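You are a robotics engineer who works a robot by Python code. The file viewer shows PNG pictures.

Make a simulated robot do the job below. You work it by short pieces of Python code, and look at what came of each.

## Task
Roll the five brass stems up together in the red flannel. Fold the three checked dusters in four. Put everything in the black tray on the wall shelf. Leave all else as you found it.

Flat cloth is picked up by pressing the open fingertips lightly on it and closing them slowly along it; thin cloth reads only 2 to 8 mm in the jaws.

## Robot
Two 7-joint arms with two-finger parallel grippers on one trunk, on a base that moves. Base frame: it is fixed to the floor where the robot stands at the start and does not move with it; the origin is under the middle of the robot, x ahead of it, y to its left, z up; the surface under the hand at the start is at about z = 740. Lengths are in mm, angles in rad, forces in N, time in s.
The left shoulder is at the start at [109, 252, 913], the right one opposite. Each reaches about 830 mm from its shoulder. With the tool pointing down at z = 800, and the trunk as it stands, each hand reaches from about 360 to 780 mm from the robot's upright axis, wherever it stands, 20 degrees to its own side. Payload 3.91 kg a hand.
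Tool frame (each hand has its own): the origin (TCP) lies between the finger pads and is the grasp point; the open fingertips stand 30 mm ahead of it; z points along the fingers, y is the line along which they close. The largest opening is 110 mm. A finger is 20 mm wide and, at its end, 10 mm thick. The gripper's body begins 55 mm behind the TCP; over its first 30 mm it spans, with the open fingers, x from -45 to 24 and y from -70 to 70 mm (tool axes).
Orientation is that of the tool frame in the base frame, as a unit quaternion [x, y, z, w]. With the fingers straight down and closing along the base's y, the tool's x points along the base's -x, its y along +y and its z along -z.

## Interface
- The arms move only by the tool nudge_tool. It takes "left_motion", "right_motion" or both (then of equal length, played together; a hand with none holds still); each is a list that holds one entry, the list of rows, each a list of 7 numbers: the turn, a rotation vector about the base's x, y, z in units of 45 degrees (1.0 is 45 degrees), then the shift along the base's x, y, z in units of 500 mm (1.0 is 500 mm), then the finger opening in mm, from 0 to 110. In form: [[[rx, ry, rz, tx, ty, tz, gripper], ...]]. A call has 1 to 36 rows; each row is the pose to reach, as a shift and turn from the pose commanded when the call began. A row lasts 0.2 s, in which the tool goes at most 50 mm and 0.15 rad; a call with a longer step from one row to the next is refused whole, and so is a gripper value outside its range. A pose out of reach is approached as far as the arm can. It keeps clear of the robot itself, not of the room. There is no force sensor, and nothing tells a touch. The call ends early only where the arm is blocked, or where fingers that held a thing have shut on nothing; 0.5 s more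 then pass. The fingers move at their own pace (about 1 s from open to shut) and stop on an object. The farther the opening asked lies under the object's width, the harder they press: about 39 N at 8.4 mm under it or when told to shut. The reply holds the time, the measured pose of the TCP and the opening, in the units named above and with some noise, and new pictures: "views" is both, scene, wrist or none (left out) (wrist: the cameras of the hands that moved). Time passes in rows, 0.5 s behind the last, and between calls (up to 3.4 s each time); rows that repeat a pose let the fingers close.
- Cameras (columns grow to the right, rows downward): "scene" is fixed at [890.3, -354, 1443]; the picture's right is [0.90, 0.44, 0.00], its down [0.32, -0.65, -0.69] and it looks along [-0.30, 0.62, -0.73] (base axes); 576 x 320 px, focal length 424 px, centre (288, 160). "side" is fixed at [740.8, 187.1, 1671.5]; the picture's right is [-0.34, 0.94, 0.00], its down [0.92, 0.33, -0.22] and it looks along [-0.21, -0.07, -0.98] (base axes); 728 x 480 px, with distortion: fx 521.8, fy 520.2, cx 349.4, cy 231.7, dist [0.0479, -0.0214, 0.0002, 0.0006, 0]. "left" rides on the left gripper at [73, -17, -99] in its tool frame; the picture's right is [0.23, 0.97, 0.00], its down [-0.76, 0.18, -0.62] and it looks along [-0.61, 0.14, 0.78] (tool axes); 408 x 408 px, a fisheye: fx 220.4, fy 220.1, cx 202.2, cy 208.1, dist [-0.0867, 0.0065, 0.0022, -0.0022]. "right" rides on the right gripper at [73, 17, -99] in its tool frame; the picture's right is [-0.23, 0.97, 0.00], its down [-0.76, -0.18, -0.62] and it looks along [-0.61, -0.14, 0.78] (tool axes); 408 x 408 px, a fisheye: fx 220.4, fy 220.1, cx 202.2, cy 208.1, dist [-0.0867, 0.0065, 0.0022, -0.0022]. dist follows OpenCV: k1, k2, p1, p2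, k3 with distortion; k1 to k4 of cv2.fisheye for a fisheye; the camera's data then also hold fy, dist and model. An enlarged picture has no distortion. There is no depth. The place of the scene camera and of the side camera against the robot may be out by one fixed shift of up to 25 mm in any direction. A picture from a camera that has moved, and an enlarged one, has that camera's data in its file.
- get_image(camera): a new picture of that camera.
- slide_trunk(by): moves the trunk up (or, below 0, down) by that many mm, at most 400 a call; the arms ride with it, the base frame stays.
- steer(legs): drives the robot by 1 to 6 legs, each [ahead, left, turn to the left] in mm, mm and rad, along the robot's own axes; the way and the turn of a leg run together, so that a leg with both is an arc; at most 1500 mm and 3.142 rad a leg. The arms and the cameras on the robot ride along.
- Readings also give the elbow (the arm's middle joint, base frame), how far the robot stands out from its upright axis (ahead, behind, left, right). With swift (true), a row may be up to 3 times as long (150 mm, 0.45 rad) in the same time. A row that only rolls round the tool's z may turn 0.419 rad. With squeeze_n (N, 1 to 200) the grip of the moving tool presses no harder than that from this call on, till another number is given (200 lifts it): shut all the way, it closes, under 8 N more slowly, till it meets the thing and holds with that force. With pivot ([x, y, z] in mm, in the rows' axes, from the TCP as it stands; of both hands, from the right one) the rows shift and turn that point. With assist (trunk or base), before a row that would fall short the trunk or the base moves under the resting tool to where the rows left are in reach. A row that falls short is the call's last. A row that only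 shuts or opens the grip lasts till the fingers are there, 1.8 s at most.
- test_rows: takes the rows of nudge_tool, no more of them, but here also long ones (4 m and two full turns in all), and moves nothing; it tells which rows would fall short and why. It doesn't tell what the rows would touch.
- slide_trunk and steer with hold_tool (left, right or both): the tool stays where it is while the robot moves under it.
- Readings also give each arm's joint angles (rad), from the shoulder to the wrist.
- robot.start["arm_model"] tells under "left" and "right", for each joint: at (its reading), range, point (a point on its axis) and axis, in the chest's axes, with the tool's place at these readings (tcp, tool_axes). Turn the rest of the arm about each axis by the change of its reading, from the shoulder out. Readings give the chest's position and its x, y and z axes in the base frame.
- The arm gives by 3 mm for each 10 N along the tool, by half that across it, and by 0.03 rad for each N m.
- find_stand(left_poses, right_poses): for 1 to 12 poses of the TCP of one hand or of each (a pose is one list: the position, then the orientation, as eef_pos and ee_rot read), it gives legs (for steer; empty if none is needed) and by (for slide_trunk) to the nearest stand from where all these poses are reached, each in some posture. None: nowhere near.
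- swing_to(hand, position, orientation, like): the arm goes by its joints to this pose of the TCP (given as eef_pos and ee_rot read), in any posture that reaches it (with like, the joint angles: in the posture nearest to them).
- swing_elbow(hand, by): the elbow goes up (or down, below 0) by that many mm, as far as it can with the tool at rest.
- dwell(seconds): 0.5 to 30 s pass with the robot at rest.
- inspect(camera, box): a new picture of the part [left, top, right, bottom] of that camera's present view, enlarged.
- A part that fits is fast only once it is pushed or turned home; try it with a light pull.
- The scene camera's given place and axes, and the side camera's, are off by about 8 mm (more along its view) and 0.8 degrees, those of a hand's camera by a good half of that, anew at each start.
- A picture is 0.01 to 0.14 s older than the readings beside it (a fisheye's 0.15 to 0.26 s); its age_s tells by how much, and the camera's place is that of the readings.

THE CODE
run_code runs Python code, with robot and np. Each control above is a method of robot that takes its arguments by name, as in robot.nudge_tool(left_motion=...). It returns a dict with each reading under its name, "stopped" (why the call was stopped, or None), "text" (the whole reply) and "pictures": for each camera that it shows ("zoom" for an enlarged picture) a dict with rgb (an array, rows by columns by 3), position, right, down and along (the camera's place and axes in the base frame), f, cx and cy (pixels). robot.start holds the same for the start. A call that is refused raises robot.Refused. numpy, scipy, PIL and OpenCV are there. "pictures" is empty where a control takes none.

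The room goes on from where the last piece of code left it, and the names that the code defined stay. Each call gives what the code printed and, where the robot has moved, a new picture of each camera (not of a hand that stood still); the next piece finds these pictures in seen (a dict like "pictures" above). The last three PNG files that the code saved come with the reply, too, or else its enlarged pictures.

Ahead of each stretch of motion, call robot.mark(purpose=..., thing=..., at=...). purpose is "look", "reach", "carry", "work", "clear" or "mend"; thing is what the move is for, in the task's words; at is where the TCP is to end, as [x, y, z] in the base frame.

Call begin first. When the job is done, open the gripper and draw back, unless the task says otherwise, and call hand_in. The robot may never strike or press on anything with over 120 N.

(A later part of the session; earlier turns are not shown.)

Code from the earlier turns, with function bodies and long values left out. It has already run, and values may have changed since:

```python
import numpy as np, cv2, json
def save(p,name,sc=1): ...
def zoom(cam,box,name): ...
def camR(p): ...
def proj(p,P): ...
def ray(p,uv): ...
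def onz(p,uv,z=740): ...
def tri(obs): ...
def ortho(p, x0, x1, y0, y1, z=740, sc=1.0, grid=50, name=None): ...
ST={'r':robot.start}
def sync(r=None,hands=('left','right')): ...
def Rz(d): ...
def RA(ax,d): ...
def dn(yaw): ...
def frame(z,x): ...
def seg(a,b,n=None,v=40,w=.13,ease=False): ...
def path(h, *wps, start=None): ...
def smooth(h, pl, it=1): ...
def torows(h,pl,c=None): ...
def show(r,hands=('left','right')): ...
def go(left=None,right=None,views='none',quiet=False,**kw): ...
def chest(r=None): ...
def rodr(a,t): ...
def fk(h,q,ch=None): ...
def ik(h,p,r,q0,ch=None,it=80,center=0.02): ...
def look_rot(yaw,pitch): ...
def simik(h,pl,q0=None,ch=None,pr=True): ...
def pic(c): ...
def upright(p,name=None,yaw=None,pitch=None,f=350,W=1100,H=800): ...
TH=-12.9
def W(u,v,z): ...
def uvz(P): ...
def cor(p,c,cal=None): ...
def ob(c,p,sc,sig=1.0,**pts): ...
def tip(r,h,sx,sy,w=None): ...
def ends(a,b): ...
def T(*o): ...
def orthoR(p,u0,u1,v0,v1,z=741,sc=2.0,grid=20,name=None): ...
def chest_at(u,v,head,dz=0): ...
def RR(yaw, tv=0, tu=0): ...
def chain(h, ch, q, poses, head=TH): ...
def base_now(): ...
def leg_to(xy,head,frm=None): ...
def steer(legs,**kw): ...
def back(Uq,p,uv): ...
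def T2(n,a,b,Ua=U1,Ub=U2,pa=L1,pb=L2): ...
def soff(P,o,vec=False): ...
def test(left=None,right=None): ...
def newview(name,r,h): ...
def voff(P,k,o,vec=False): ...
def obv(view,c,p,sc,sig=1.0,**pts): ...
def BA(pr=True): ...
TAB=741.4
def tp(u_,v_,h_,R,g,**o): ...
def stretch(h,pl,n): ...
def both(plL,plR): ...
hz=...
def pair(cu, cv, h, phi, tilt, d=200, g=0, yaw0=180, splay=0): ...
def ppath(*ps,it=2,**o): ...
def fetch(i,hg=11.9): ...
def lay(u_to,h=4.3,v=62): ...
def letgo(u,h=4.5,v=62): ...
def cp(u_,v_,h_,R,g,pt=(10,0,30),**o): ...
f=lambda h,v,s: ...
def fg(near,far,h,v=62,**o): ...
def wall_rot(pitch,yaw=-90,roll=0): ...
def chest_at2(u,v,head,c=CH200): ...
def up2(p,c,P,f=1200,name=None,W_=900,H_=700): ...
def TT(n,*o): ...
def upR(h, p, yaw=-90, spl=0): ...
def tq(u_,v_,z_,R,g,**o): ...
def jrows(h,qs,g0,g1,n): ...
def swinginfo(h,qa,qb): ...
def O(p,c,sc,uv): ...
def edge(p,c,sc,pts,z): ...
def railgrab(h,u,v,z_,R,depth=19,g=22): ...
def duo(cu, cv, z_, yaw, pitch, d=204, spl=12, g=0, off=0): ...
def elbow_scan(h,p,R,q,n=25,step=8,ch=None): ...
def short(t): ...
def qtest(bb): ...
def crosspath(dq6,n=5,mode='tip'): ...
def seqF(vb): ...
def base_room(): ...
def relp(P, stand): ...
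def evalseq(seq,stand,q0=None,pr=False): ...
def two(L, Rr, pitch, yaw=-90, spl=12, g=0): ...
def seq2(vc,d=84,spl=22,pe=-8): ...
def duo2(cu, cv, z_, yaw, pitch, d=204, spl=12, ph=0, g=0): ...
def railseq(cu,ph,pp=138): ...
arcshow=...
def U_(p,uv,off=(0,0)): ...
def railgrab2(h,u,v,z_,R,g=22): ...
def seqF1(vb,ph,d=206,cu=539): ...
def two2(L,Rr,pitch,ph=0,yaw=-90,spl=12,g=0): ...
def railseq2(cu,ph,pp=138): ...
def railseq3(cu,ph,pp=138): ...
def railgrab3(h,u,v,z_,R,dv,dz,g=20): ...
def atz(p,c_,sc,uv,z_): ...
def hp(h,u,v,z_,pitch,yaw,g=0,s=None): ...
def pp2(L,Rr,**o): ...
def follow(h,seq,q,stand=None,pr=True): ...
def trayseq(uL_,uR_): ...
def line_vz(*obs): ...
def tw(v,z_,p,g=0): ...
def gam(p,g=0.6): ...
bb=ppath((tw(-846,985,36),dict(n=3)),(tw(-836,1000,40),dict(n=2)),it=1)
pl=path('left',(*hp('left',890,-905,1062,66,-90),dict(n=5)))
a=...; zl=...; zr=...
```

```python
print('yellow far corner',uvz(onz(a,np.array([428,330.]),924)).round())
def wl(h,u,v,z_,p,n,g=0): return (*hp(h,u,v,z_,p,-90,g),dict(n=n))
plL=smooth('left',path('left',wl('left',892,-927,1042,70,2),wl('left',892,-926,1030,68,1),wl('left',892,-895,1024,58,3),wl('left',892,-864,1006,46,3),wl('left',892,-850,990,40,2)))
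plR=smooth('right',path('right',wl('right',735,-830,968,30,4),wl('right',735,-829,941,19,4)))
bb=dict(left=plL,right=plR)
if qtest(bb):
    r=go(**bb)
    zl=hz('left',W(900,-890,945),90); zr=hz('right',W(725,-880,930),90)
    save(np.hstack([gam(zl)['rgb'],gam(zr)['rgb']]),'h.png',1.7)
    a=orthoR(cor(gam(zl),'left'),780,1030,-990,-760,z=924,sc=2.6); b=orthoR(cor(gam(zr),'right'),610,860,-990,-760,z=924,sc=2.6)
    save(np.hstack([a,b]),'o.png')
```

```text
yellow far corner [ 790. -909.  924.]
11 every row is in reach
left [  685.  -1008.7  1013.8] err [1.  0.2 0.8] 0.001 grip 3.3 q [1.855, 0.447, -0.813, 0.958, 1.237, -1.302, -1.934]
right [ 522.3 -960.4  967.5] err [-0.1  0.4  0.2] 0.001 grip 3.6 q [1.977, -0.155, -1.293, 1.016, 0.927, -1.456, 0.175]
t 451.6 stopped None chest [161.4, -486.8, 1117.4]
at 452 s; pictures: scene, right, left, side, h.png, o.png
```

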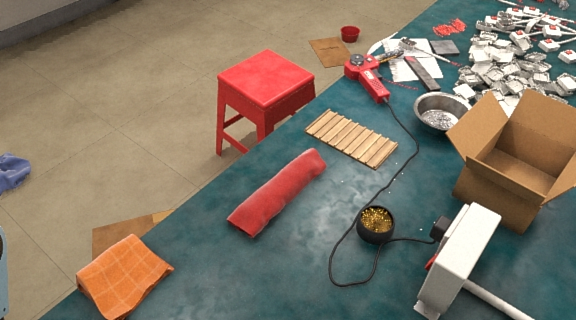

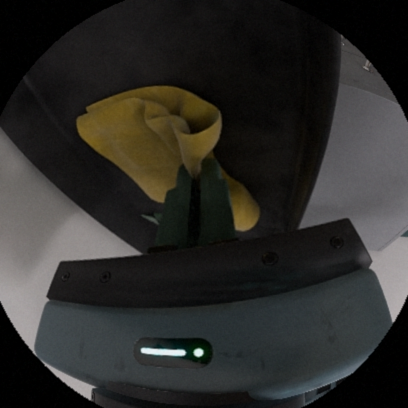

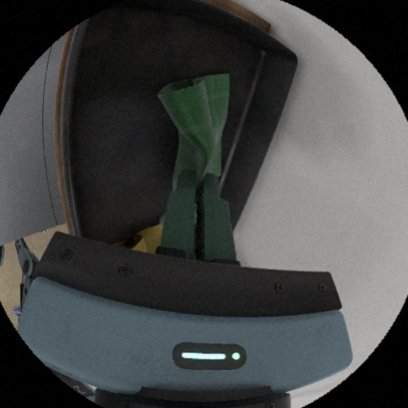

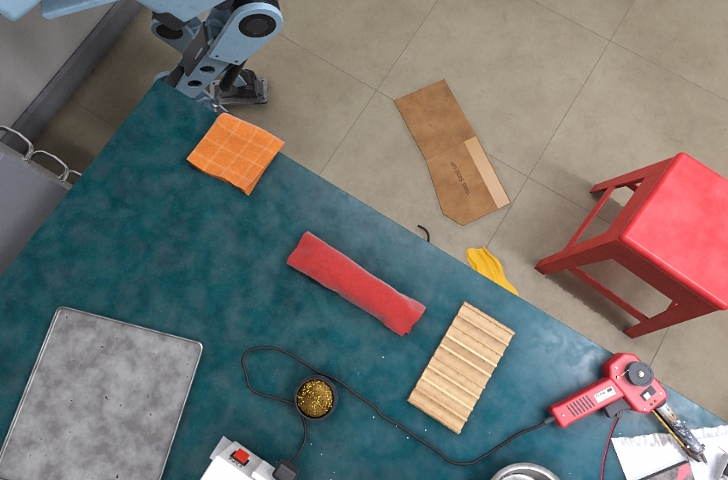

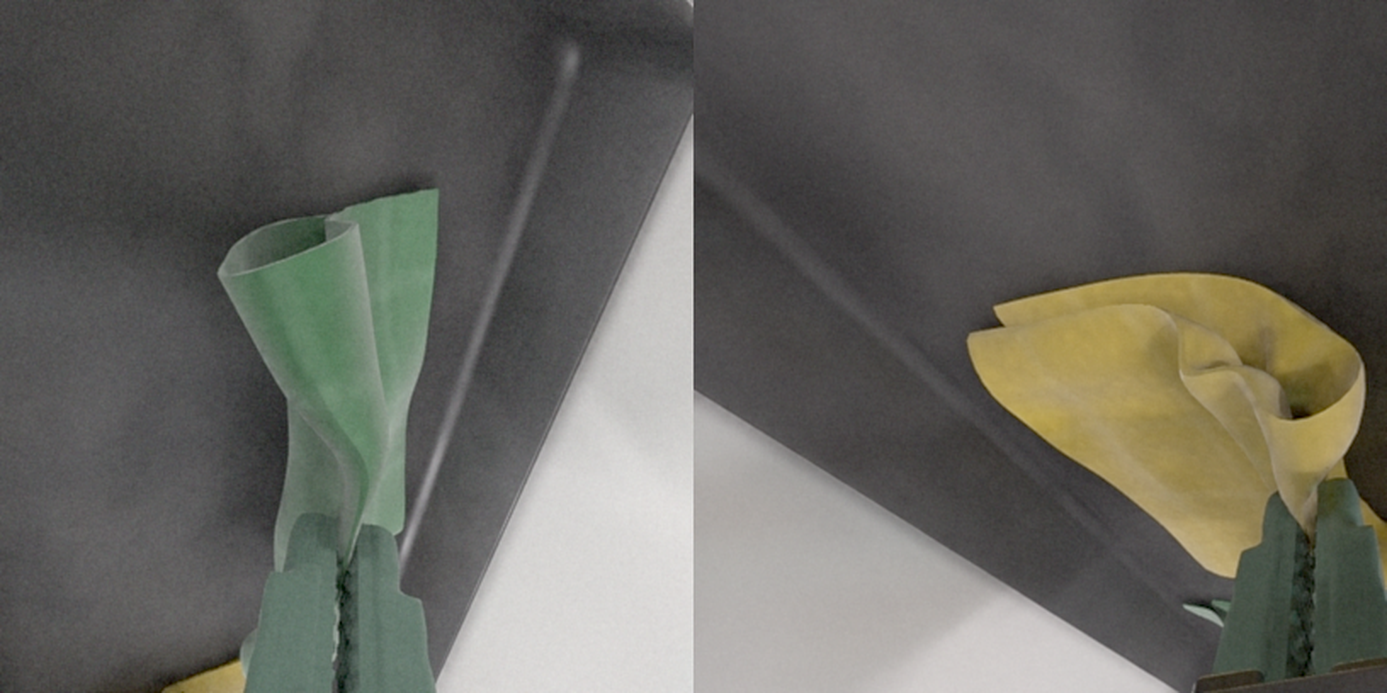

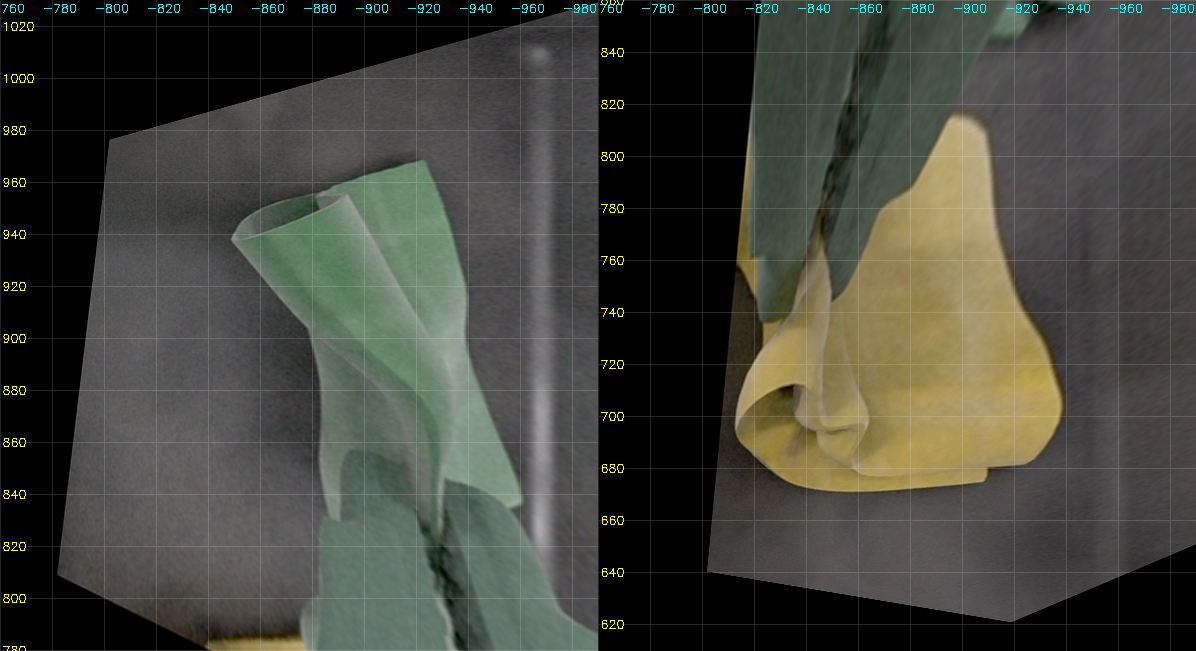

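```python
plL=path('left',wl('left',892,-838,966,31,2),wl('left',892,-829,940,22,3),wl('left',892,-828,940,20,2,g=30),wl('left',892,-826,941,20,1,g=30))
plR=path('right',wl('right',735,-825,943,19,2),wl('right',735,-820,940,17,3),wl('right',735,-819.5,940,16,2,g=28),wl('right',735,-818,941,16,1,g=28))
bb=dict(left=plL,right=plR)
robot.mark(purpose='carry',thing='green and yellow folded dusters',at=plL[-1][0].tolist())
if qtest(bb):
    r=go(**bb)
    plL=smooth('left',path('left',wl('left',892,-816,958,20,2,g=30),wl('left',890,-803,1000,26,2,g=30),wl('left',885,-800,1050,36,2,g=30)))
    plR=smooth('right',path('right',wl('right',734,-811,958,16,2,g=28),wl('right',730,-800,1000,24,2,g=28),wl('right',715,-798,1050,36,2,g=28)))
    bb=dict(left=plL,right=plR)
    robot.mark(purpose='clear',thing='green and yellow folded dusters',at=plL[-1][0].tolist())
    if qtest(bb): r=go(**bb)
    zl=hz('left',W(860,-870,930),75); zr=hz('right',W(760,-870,930),75)
    save(np.hstack([gam(zl)['rgb'],gam(zr)['rgb']]),'h.png',1.7)
    a=orthoR(cor(gam(zl),'left'),650,1030,-990,-760,z=928,sc=2.2); b=orthoR(cor(gam(zr),'right'),610,990,-990,-760,z=928,sc=2.2)
    save(np.hstack([a,b]),'o.png')
```

```text
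8 every row is in reach
left [ 687.5 -993.8  969.6] err [0.1 0.5 0.4] 0.004 grip 30.3 q [1.958, 0.309, -0.942, 0.667, 1.166, -1.508, -2.005]
right [ 525.1 -950.6  968. ] err [0.5 0.9 0.3] 0.004 grip 28.2 q [1.97, -0.162, -1.271, 1.016, 0.949, -1.466, 0.182]
t 453.6 stopped None chest [161.6, -486.7, 1117.4]
6 every row is in reach
left [ 687.9 -960.2 1075.2] err [-0.1 -0.   0.9] 0.002 grip 30.3 q [1.934, 0.546, -0.815, 1.117, 1.283, -1.497, -1.829]
right [ 510.6 -919.1 1072.9] err [-0.9 -0.1  0.4] 0.003 grip 28.2 q [2.178, -0.187, -1.349, 1.199, 0.862, -1.686, 0.267]
t 455.3 stopped None chest [161.3, -486.9, 1117.6]
at 455 s; pictures: scene, right, left, side, h.png, o.png
```

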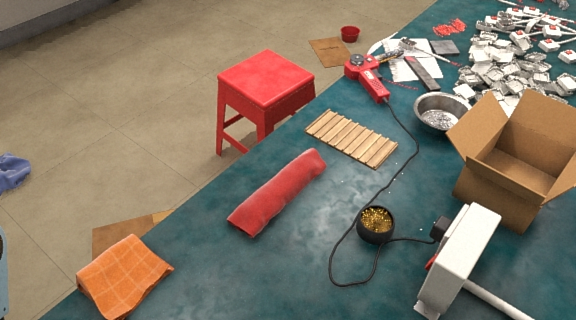

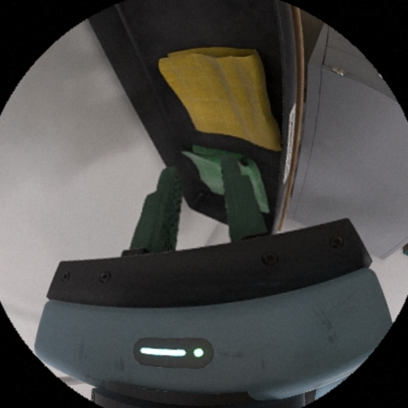

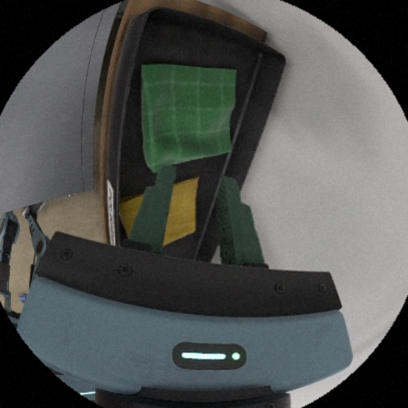

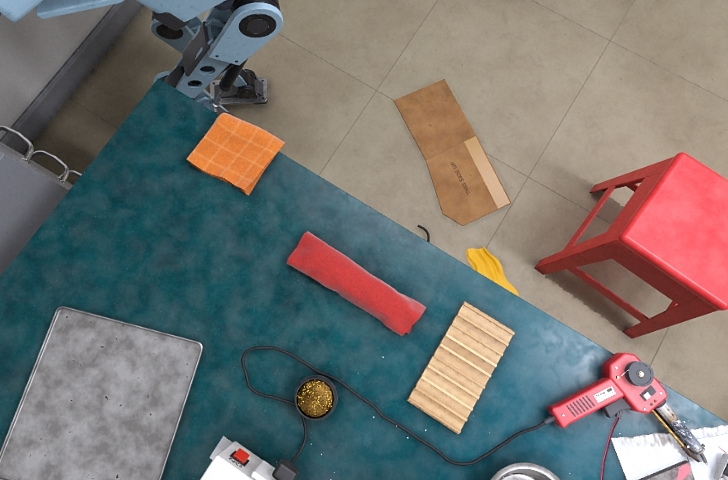

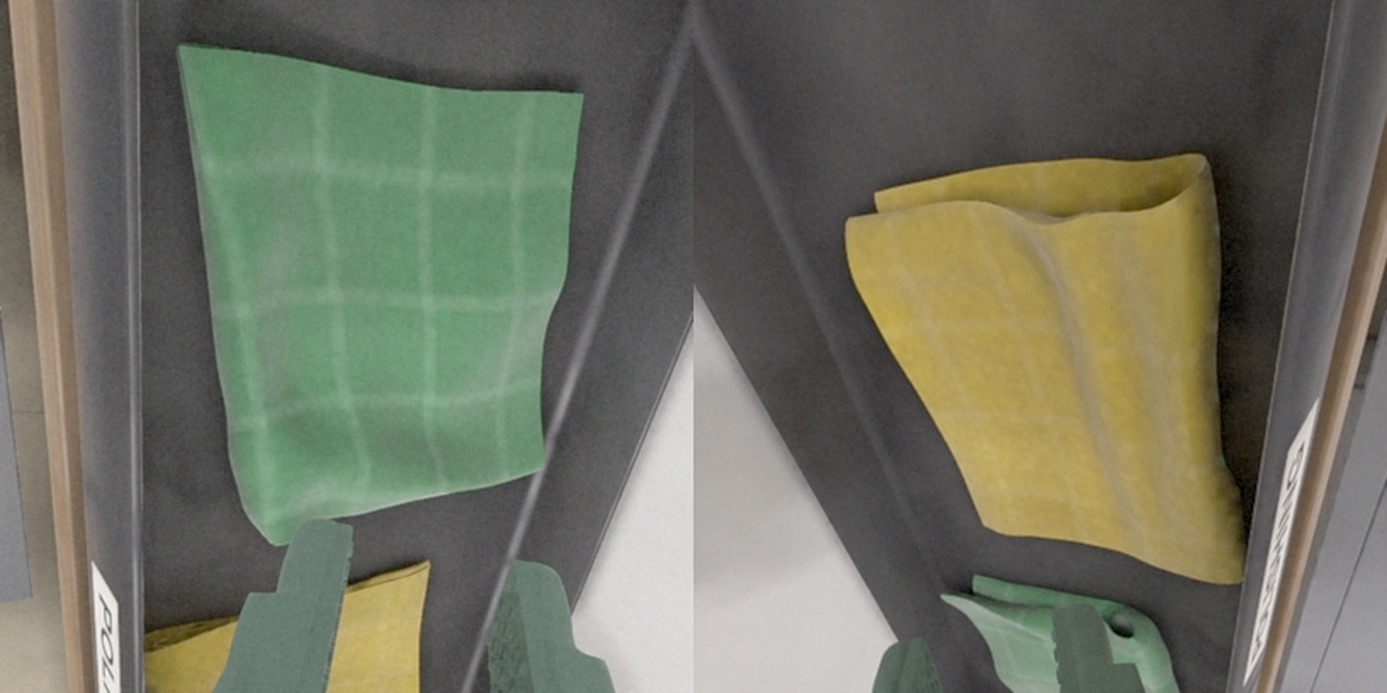

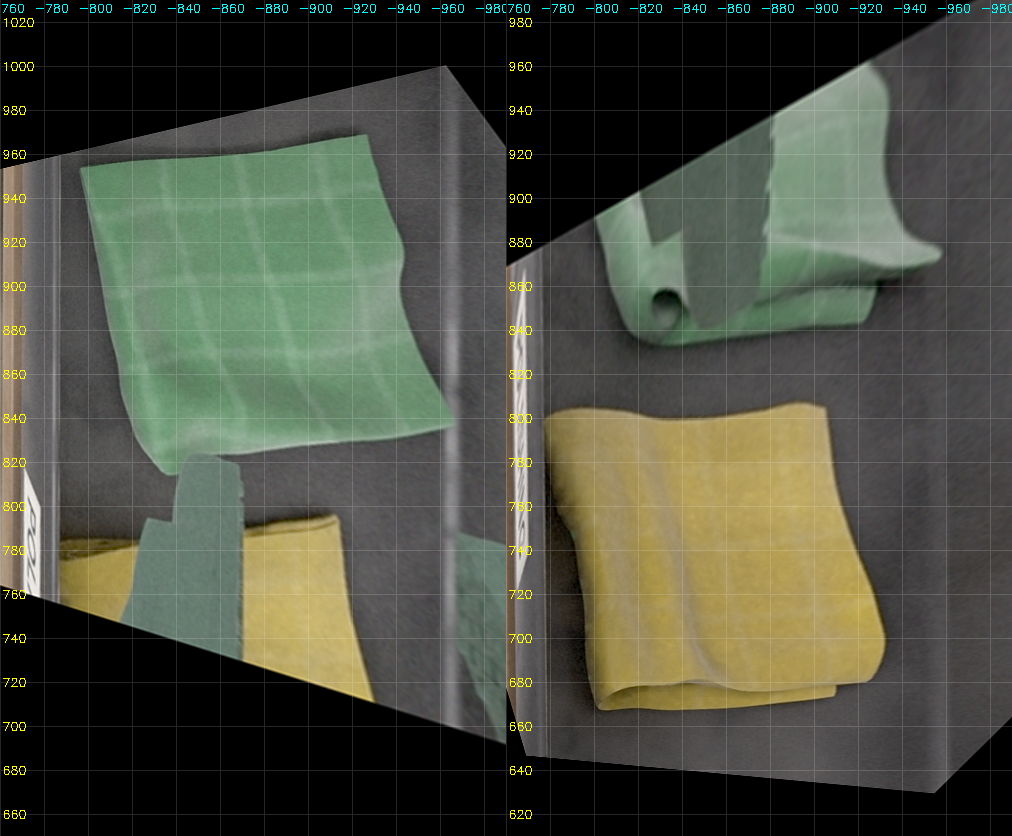

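```python
stT=(-62,112,0); stS=(205,-348,-58)
def rollp(u,v,z_,yaw,pitch,g): return hp('left',u,v,z_,pitch,yaw,g,s=0)
pk=[dict(left=rollp(577,277,TAB+90,0,0,76),right=hp('right',388,-52,TAB+7,90,0,54)),dict(left=rollp(577,277,TAB+3,0,0,76),right=hp('right',436,-50,TAB+5,90,0,0)),
    dict(left=rollp(560,290,TAB+150,0,0,20),right=hp('right',455,-50,TAB+170,62,0,0))]
pc=[dict(left=rollp(820,-690,1110,-75,10,20),right=hp('right',540,-770,1140,60,-85)),dict(left=rollp(840,-720,1110,-80,10,20),right=hp('right',598,-925,1035,68,-90)),
    dict(left=rollp(840,-720,1110,-80,10,20),right=hp('right',598,-818,940,17,-90)),dict(left=rollp(780,-800,1080,-88,14,20),right=hp('right',400,-720,1080,40,-90)),dict(left=rollp(668,-918,940,-90,19,20),right=hp('right',380,-700,1080,40,-90))]
seq=[relp(P,stT) for P in pk]+[relp(P,stS) for P in pc]
qtest(ppath(*seq,v=60,w=.2))
for h in ('left','right'):
    q=follow(h,pk,np.array(ST['r'][h+'_joint angles']),stT); follow(h,pc,q,stS)
mid=(115,-262,-38)
l1=leg_to(W(mid[0],mid[1],0),TH+mid[2]); l2=leg_to(W(stT[0],stT[1],0),TH+stT[2],frm=(W(mid[0],mid[1],0)[:2],np.radians(TH+mid[2])))
print(l1,l2); arcshow(l1); print(uvz(ST['r']['left_elbow']).round(),uvz(ST['r']['right_elbow']).round())
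```

```text
37 every row is in reach
   left [(0, 0.34, [322, 450, 1032]), (0, 0.51, [316, 437, 999]), (0, 0.3, [320, 480, 1074])] [ 1.9  0.4 -1.3  1.2  1.4 -1.7 -0.8]
   left [(0, 0.16, [761, -380, 1192]), (0, 0.19, [744, -415, 1201]), (0, 0.19, [744, -415, 1202]), (0, 0.34, [720, -462, 1190]), (0, 0.59, [659, -539, 1118])] [ 2.1  0.2 -1.4  0.8  1.5 -1.3 -1.5]
   right [(0, 0.41, [190, -370, 948]), (0, 0.54, [193, -366, 945]), (0, 0.1, [184, -421, 1068])] [ 1.9  1.1 -1.8  2.4  0.1 -0.9  0.1]
   right [(0, 0.16, [209, -801, 1212]), (0, 0.44, [218, -813, 1141]), (0, 0.44, [216, -816, 1086]), (0, 0.19, [125, -830, 1243]), (0, 0.15, [122, -821, 1263])] [ 2.6  0.3 -1.4  2.4  1.4 -1.8  0.9]
[-179.41819939784125, 15.822755602340319, 0.2116274107348861] [-294.4869818512761, 301.4938036198663, 0.6632251157578453]
[ 233. -398.] -50 [[885.0, -782.0], [703.0, -782.0], [778.0, -419.0], [357.0, -801.0]]
[ 212. -369.] -48 [[879.0, -725.0], [698.0, -733.0], [757.0, -367.0], [352.0, -766.0]]
[ 189. -341.] -45 [[871.0, -669.0], [690.0, -683.0], [734.0, -315.0], [347.0, -731.0]]
[ 166. -313.] -43 [[861.0, -612.0], [681.0, -635.0], [709.0, -265.0], [339.0, -697.0]]
[ 141. -287.] -40 [[848.0, -556.0], [669.0, -586.0], [682.0, -216.0], [331.0, -663.0]]
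[ 115. -262.] -38 [[833.0, -501.0], [655.0, -539.0], [653.0, -168.0], [321.0, -630.0]]
[ 778. -419. 1085.] [ 357. -801. 1146.]
at 455 s; pictures: scene, side
```

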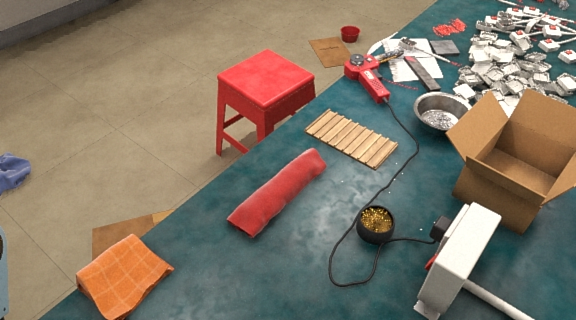

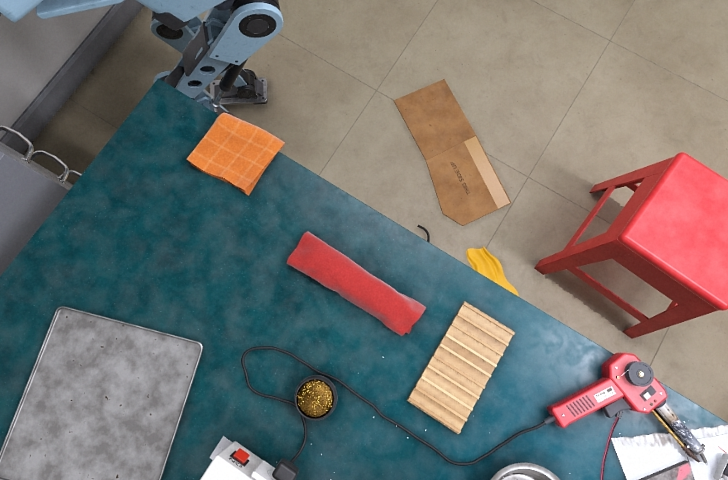

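```python
robot.mark(purpose='reach',thing='flannel roll and orange folded duster',at=W(577,277,TAB+120).tolist())
r=steer([l1,l2])
bb=ppath(dict(left=rollp(600,320,TAB+190,-12,12,60),right=hp('right',410,10,TAB+140,66,-10,42)),dict(left=rollp(577,277,TAB+75,0,0,80),right=hp('right',388,-55,TAB+8,90,0,54)),v=36,w=.13,it=3)
for h in bb: print(h,[ (uvz(p+R.apply([0,0,30]))-[0,0,TAB]).round().astype(int).tolist() for p,R,g in bb[h]])
if qtest(bb):
    r=go(**bb)
    zl=hz('left',W(577,290,TAB+15),120); zr=hz('right',W(425,-50,TAB+8),85)
    a=orthoR(cor(zl,'left'),510,650,130,420,z=TAB+14,sc=3.2); b=up2(zr,'right',W(425,-50,TAB+8),f=650,W_=600,H_=a.shape[0])
    save(np.hstack([a,b['rgb']]),'h.png')
    d2=zoom('side',[170,70,440,350],'z.png')
    orthoR(cor(d2,'side'),350,650,-140,420,z=TAB+6,sc=2.2,name='o.png');
```

```text
base [-62.8 109.9   0. ] room head -1.5 stopped None [750.0, 300.0, 490.0, 320.0]
left [ 657.   351.5 1075.7] 30.3
right [ 537.   215.4 1073.2] 28.2
left [[663, 338, 296], [655, 336, 283], [648, 334, 270], [640, 331, 256], [632, 329, 243], [624, 327, 229], [616, 325, 216], [609, 322, 202], [602, 317, 185], [596, 311, 166], [591, 303, 144], [586, 294, 121], [582, 286, 98], [577, 277, 75]]
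right [[541, 190, 290], [525, 167, 272], [509, 145, 253], [493, 122, 234], [476, 99, 215], [460, 77, 196], [444, 55, 177], [428, 33, 158], [416, 15, 136], [408, -2, 112], [402, -16, 87], [397, -29, 61], [393, -42, 34], [388, -55, 8]]
14 every row is in reach
left [625.1 139.3 845.8] err [ 0.8 -1.9 -0.6] 0.003 grip 80.4 q [1.688, 0.347, -1.042, 1.127, 1.065, -1.738, -0.909]
right [ 336.9 -146.3  749.6] err [ 0.6 -1.3  0.2] 0.004 grip 54.9 q [1.422, 0.833, -2.135, 1.983, -1.215, -1.297, 0.637]
t 463.5 stopped None chest [17.1, 109.1, 1117.6]
at 464 s; pictures: scene, right, left, side, h.png, z.png, o.png
```

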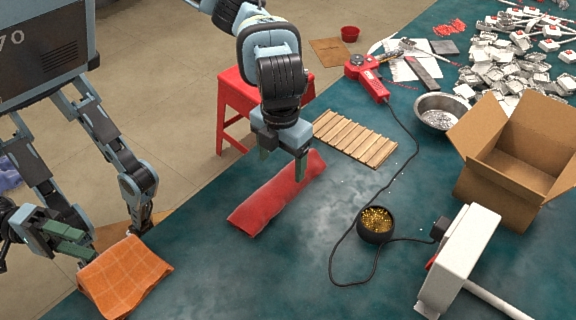

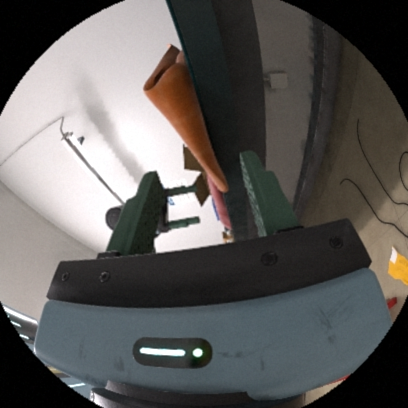

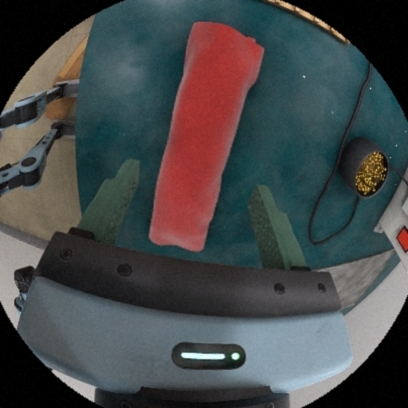

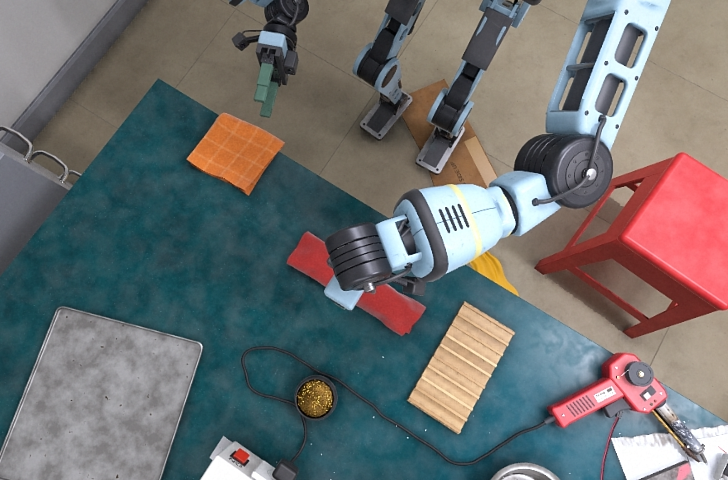

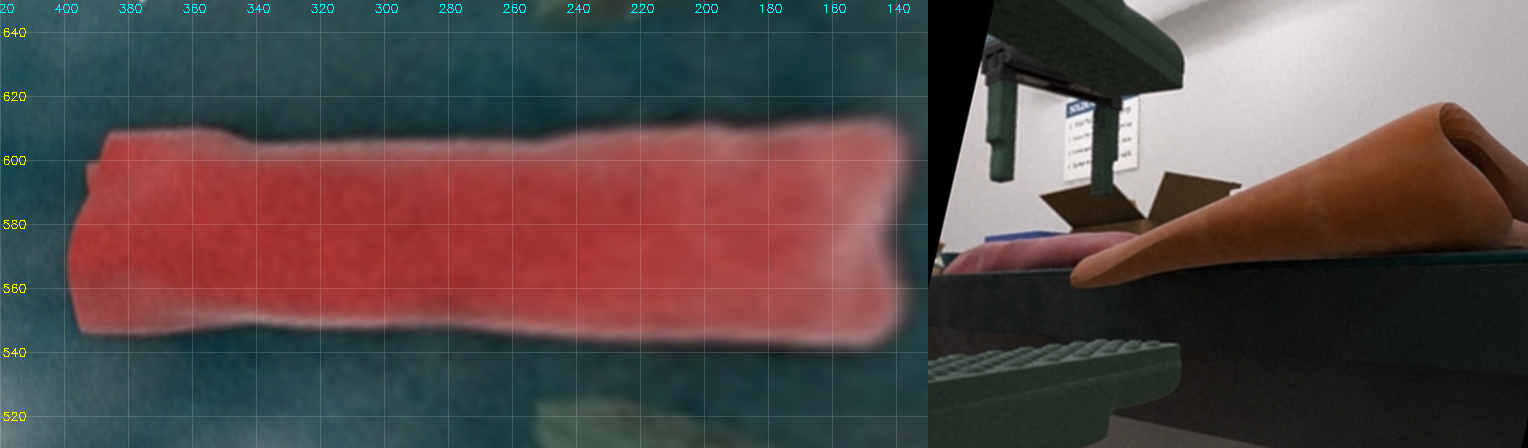

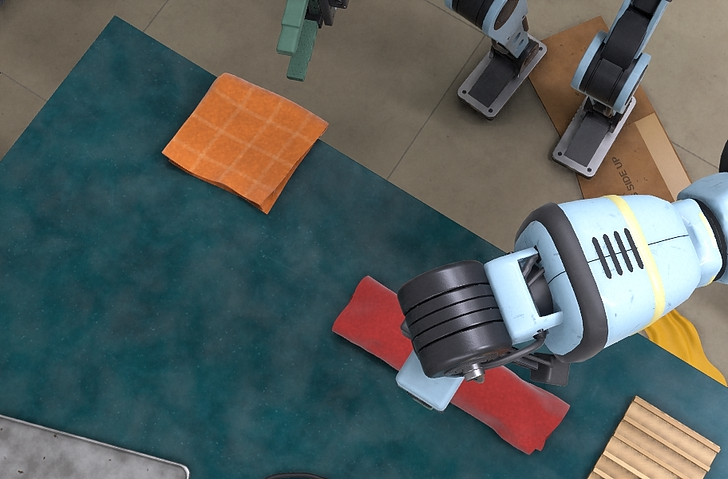

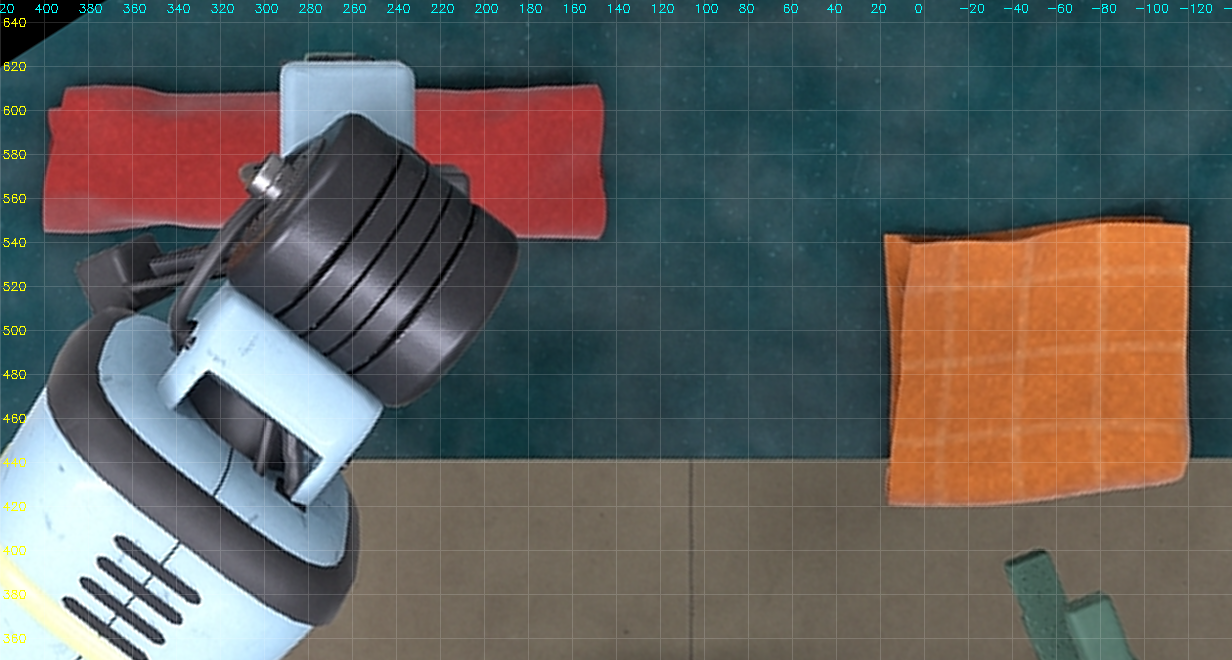

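```python
def wr(u,v,z_,yaw,p,g,n): return (*rollp(u,v,z_,yaw,p,g),dict(n=n))
def wR(u,v,z_,p,yaw,g,n): return (*hp('right',u,v,z_,p,yaw,g),dict(n=n))
plL=path('left',wr(577,277,TAB+20,0,0,80,2),wr(577,277,TAB+3.5,0,0,76,2),wr(577.3,277,TAB+3,0,0,18,8),wr(577,277,TAB+3.5,0,0,18,1))
plR=path('right',wR(422,-47,TAB+8,90,0,54,3),wR(435,-44,TAB+8,90,0,48,2),wR(435.5,-44,TAB+4.5,90,0,0,7),wR(435.5,-44,TAB+5,90,0,0,1))
r=go(left=plL,right=plR)
zl=hz('left',W(577,290,TAB+15),120); zr=hz('right',W(430,-46,TAB+5),70)
b=up2(zr,'right',W(430,-46,TAB+5),f=700,W_=600,H_=408)
save(np.hstack([zl['rgb'],b['rgb']]),'h.png',1.3)
s2=zoom('scene',[200,120,360,260],'zs.png'); save(s2,'zs.png',1.5)
```

```text
left [625.6 139.8 775.3] err [ 1.3 -1.4  0.4] 0.004 grip 32.7 q [1.6, 0.312, -1.068, 1.026, 1.007, -1.607, -0.958]
right [ 385.3 -146.1  746. ] err [ 0.2 -1.2 -0.4] 0.003 grip 3.6 q [1.463, 0.766, -2.084, 1.873, -1.148, -1.22, 0.682]
t 472.8 stopped None chest [17.0, 109.1, 1117.6]
at 473 s; pictures: scene, right, left, side, h.png, zs.png
```

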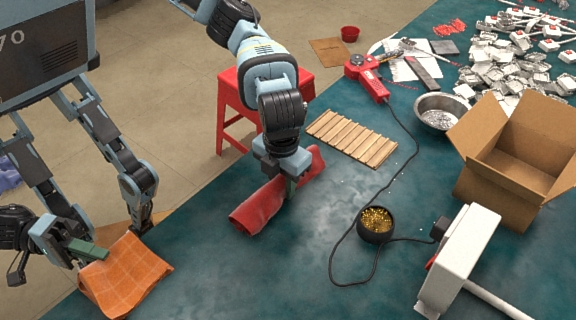

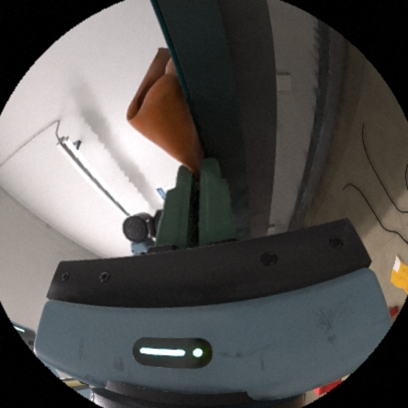

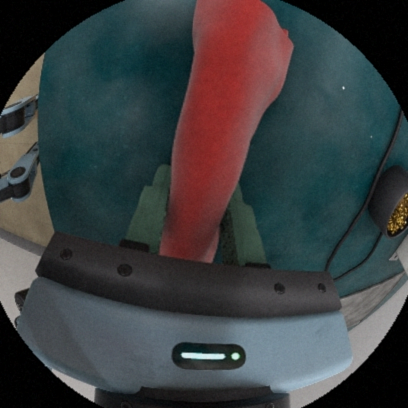

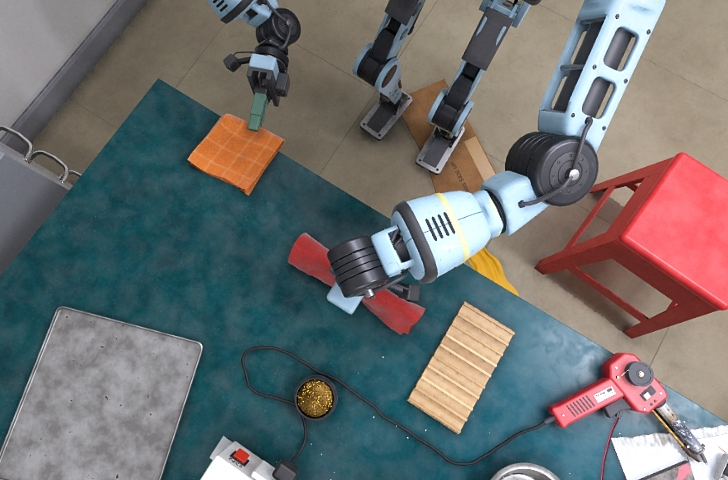

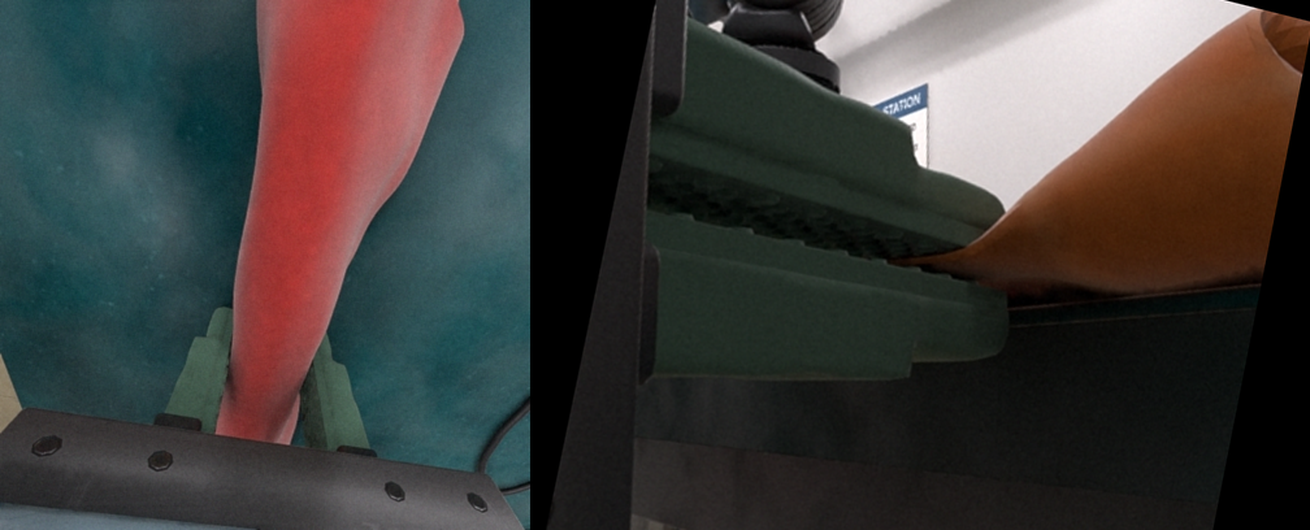

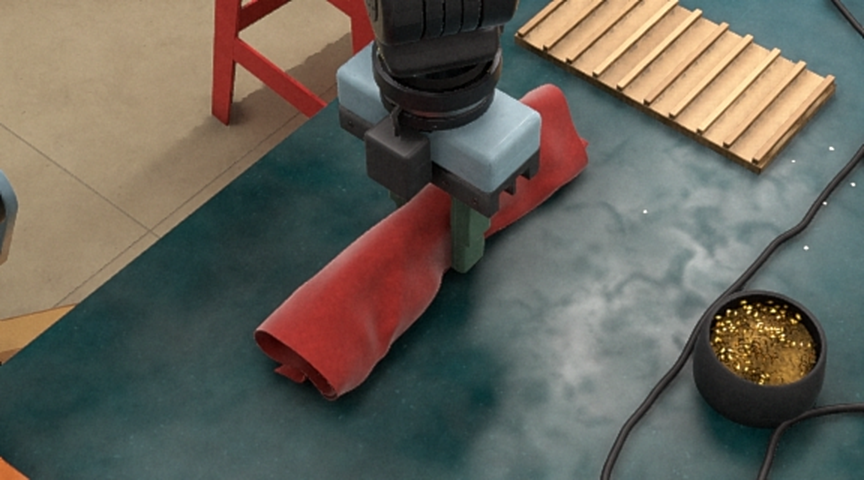

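```python
plL=path('left',wr(577,277,TAB+15,0,0,18,3),wr(577,277,TAB+75,0,0,18,6))
plR=smooth('right',path('right',wR(437,-44,TAB+40,86,0,0,3),wR(455,-44,TAB+170,62,0,0,6)))
robot.mark(purpose='carry',thing='flannel roll and orange folded duster',at=plL[-1][0].tolist())
bb=dict(left=plL,right=plR)
if qtest(bb):
    r=go(**bb)
    s2=zoom('scene',[200,90,370,240],'zs.png'); save(s2,'zs.png',1.7)
    zr=hz('right',W(470,-44,TAB+110),90); b=up2(zr,'right',W(470,-44,TAB+110),f=520,W_=600,H_=600)
    pl_=pic('left'); save(np.hstack([cv2.resize(pl_['rgb'],(600,600)),b['rgb']]),'h.png')
    d2=zoom('side',[240,170,440,350],'z.png')
```

```text
9 every row is in reach
left [625.7 140.2 846.3] err [ 1.4 -1.  -0.1] 0.004 grip 28.2 q [1.695, 0.349, -1.051, 1.124, 1.072, -1.738, -0.908]
right [ 408.  -151.5  924.4] err [ 0.8 -1.6 -0.1] 0.003 grip 3.6 q [2.108, 0.997, -2.002, 2.393, 0.058, -0.923, 0.222]
t 475.1 stopped None chest [17.2, 109.2, 1117.7]
at 477 s; pictures: scene, right, left, side, zs.png, h.png, z.png
```

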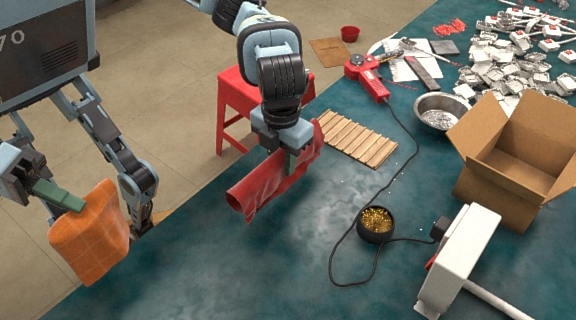

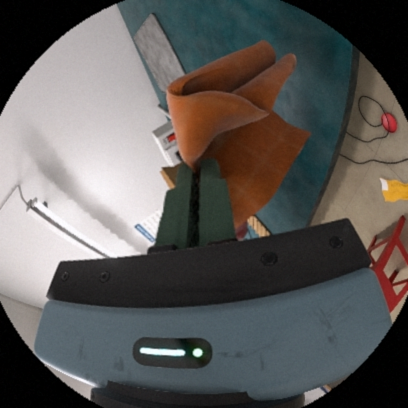

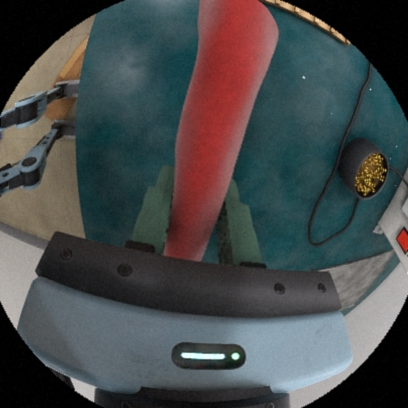

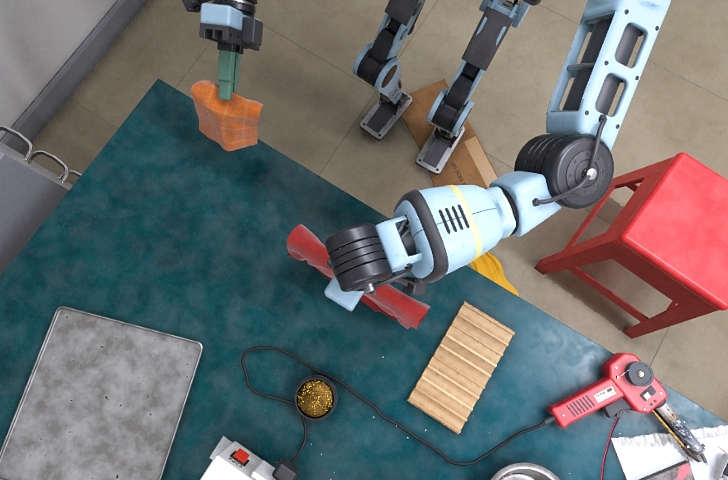

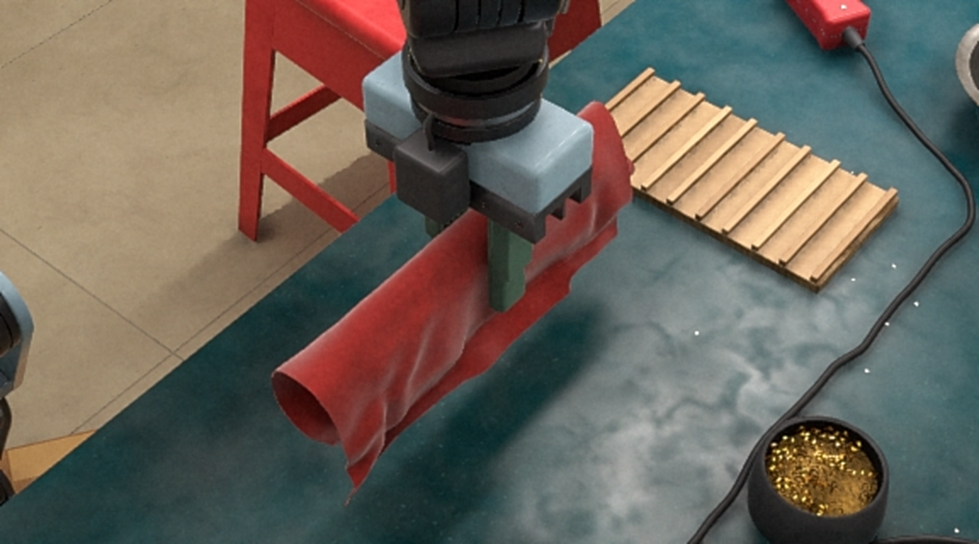

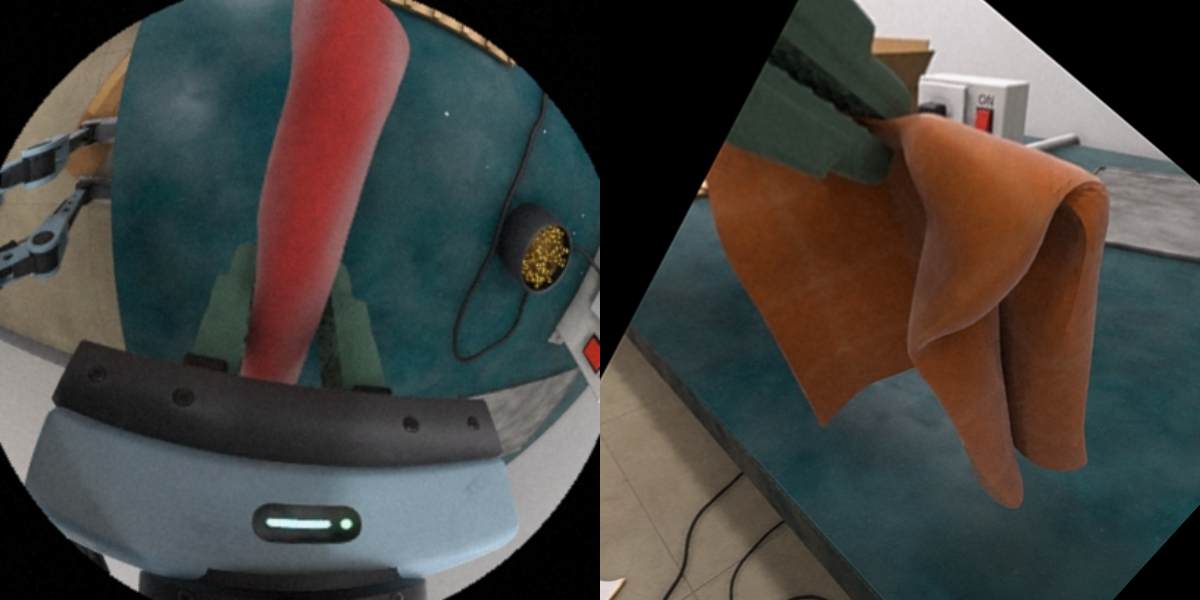

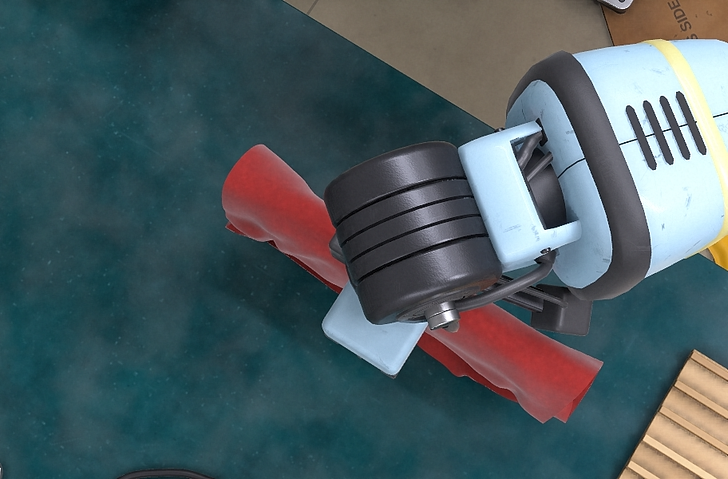

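```python
q=cor(s2,'scene'); o=uvz(q['position'])
for nm,uv in dict(flap=(349,503),ring_bottom=(325,443),ring_top=(280,372),flap_mid=(500,355)).items():
    P=uvz(onz(q,(np.array(uv,float)+.5)/1.7-.5,700)); vv=150 if nm!='flap_mid' else 262; t=(vv-o[1])/(P[1]-o[1]); X=o+t*(P-o); print(nm,round(X[0]-577),round(X[2]-TAB-75))
stS=(205,-348,-58)
P0=relp(dict(left=rollp(815,-690,1110,-72,6,18),right=hp('right',545,-775,1140,60,-85)),stS)
bb=ppath(P0,v=30,w=.1,it=0)
if qtest(bb):
    r=go(**bb); print(uvz(r['left_elbow']).round(),uvz(r['right_elbow']).round())
    lg=leg_to(W(stS[0],stS[1],0),TH+stS[2]); print(lg); arcshow(lg)
    pl_=pic('left'); save(pl_,'h.png',1.5)
```

```text
flap 21 -45
ring_bottom 9 -5
ring_top -18 30
flap_mid 29 -24
12 every row is in reach
left [ 640.   293.1 1139.1] err [ 1.3 -1.  -0.7] 0.003 grip 28.2 q [2.419, 0.691, -1.45, 1.138, 1.648, -1.881, -1.344]
right [ 479.9   51.4 1153.3] err [ 1.2 -1.2 -0.6] 0.004 grip 3.3 q [2.491, 0.063, -1.532, 1.817, 0.911, -1.745, 0.349]
t 480.1 stopped None chest [17.3, 109.2, 1117.2]
[ 280.  544. 1202.] [ 309. -140. 1242.]
[478.5240656241088, -275.11389186421366, -0.9844384396639798]
[-62. 110.] -2 [[558.0, 429.0], [456.0, 157.0], [280.0, 544.0], [309.0, -140.0]]
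[25. 43.] -13 [[697.0, 234.0], [543.0, -12.0], [446.0, 402.0], [341.0, -275.0]]
[ 99. -39.] -24 [[794.0, 17.0], [596.0, -194.0], [581.0, 231.0], [346.0, -413.0]]
[ 154. -135.] -35 [[848.0, -215.0], [612.0, -384.0], [681.0, 36.0], [324.0, -549.0]]
[ 190. -239.] -47 [[854.0, -454.0], [590.0, -573.0], [740.0, -175.0], [275.0, -679.0]]
[ 205. -348.] -58 [[814.0, -689.0], [532.0, -754.0], [757.0, -393.0], [202.0, -796.0]]
at 481 s; pictures: scene, right, left, side, h.png
```

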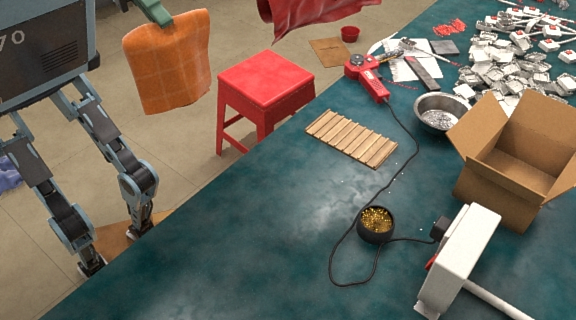

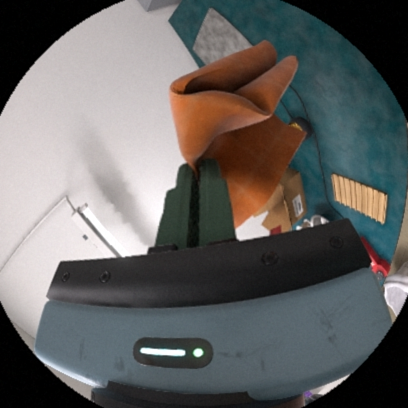

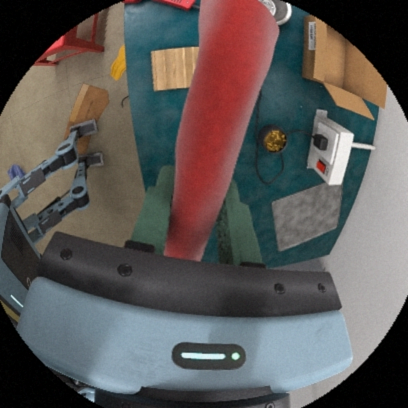

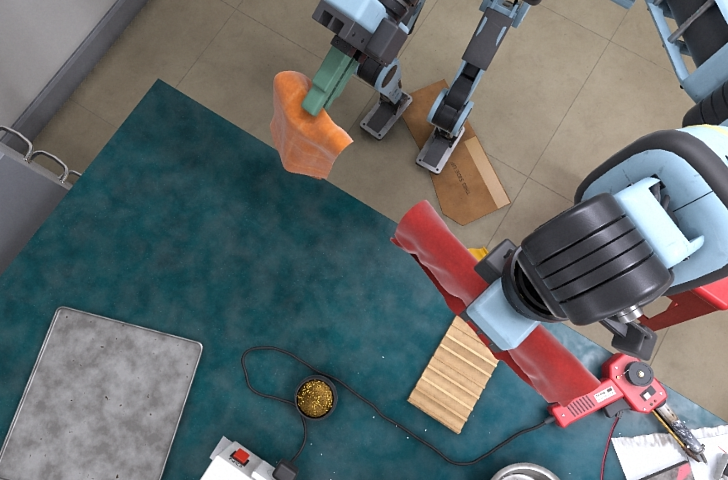

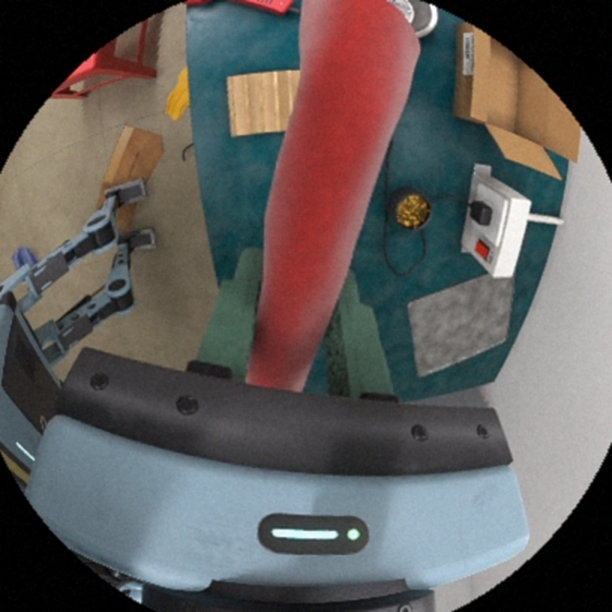

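```python
lg=leg_to(W(201,-350,0),TH-58)
robot.mark(purpose='carry',thing='flannel roll and orange folded duster',at=W(598,-880,1100).tolist())
r=steer([lg]); print(uvz(r['left_elbow']).round(),uvz(r['right_elbow']).round())
zl=hz('left',W(760,-860,930),110); zr=hz('right',W(590,-860,940),100)
save(np.hstack([gam(zl)['rgb'],gam(zr)['rgb']]),'h.png',1.7)
a=orthoR(cor(gam(zl),'left'),500,1030,-990,-740,z=926,sc=1.8); b=orthoR(cor(gam(zr),'right'),500,1030,-990,-740,z=926,sc=1.8)
save(np.hstack([a,b]),'o.png')
```

```text
base [ 201.6 -346.5    0. ] room head -58.1 stopped None [660.0, 300.0, 510.0, 320.0]
left [ 807.1 -686.1 1139.2] 28.5
right [ 524.2 -750.5 1153.2] 3.3
[ 749. -391. 1202.] [ 196. -792. 1242.]
at 498 s; pictures: scene, right, left, side, h.png, o.png
```

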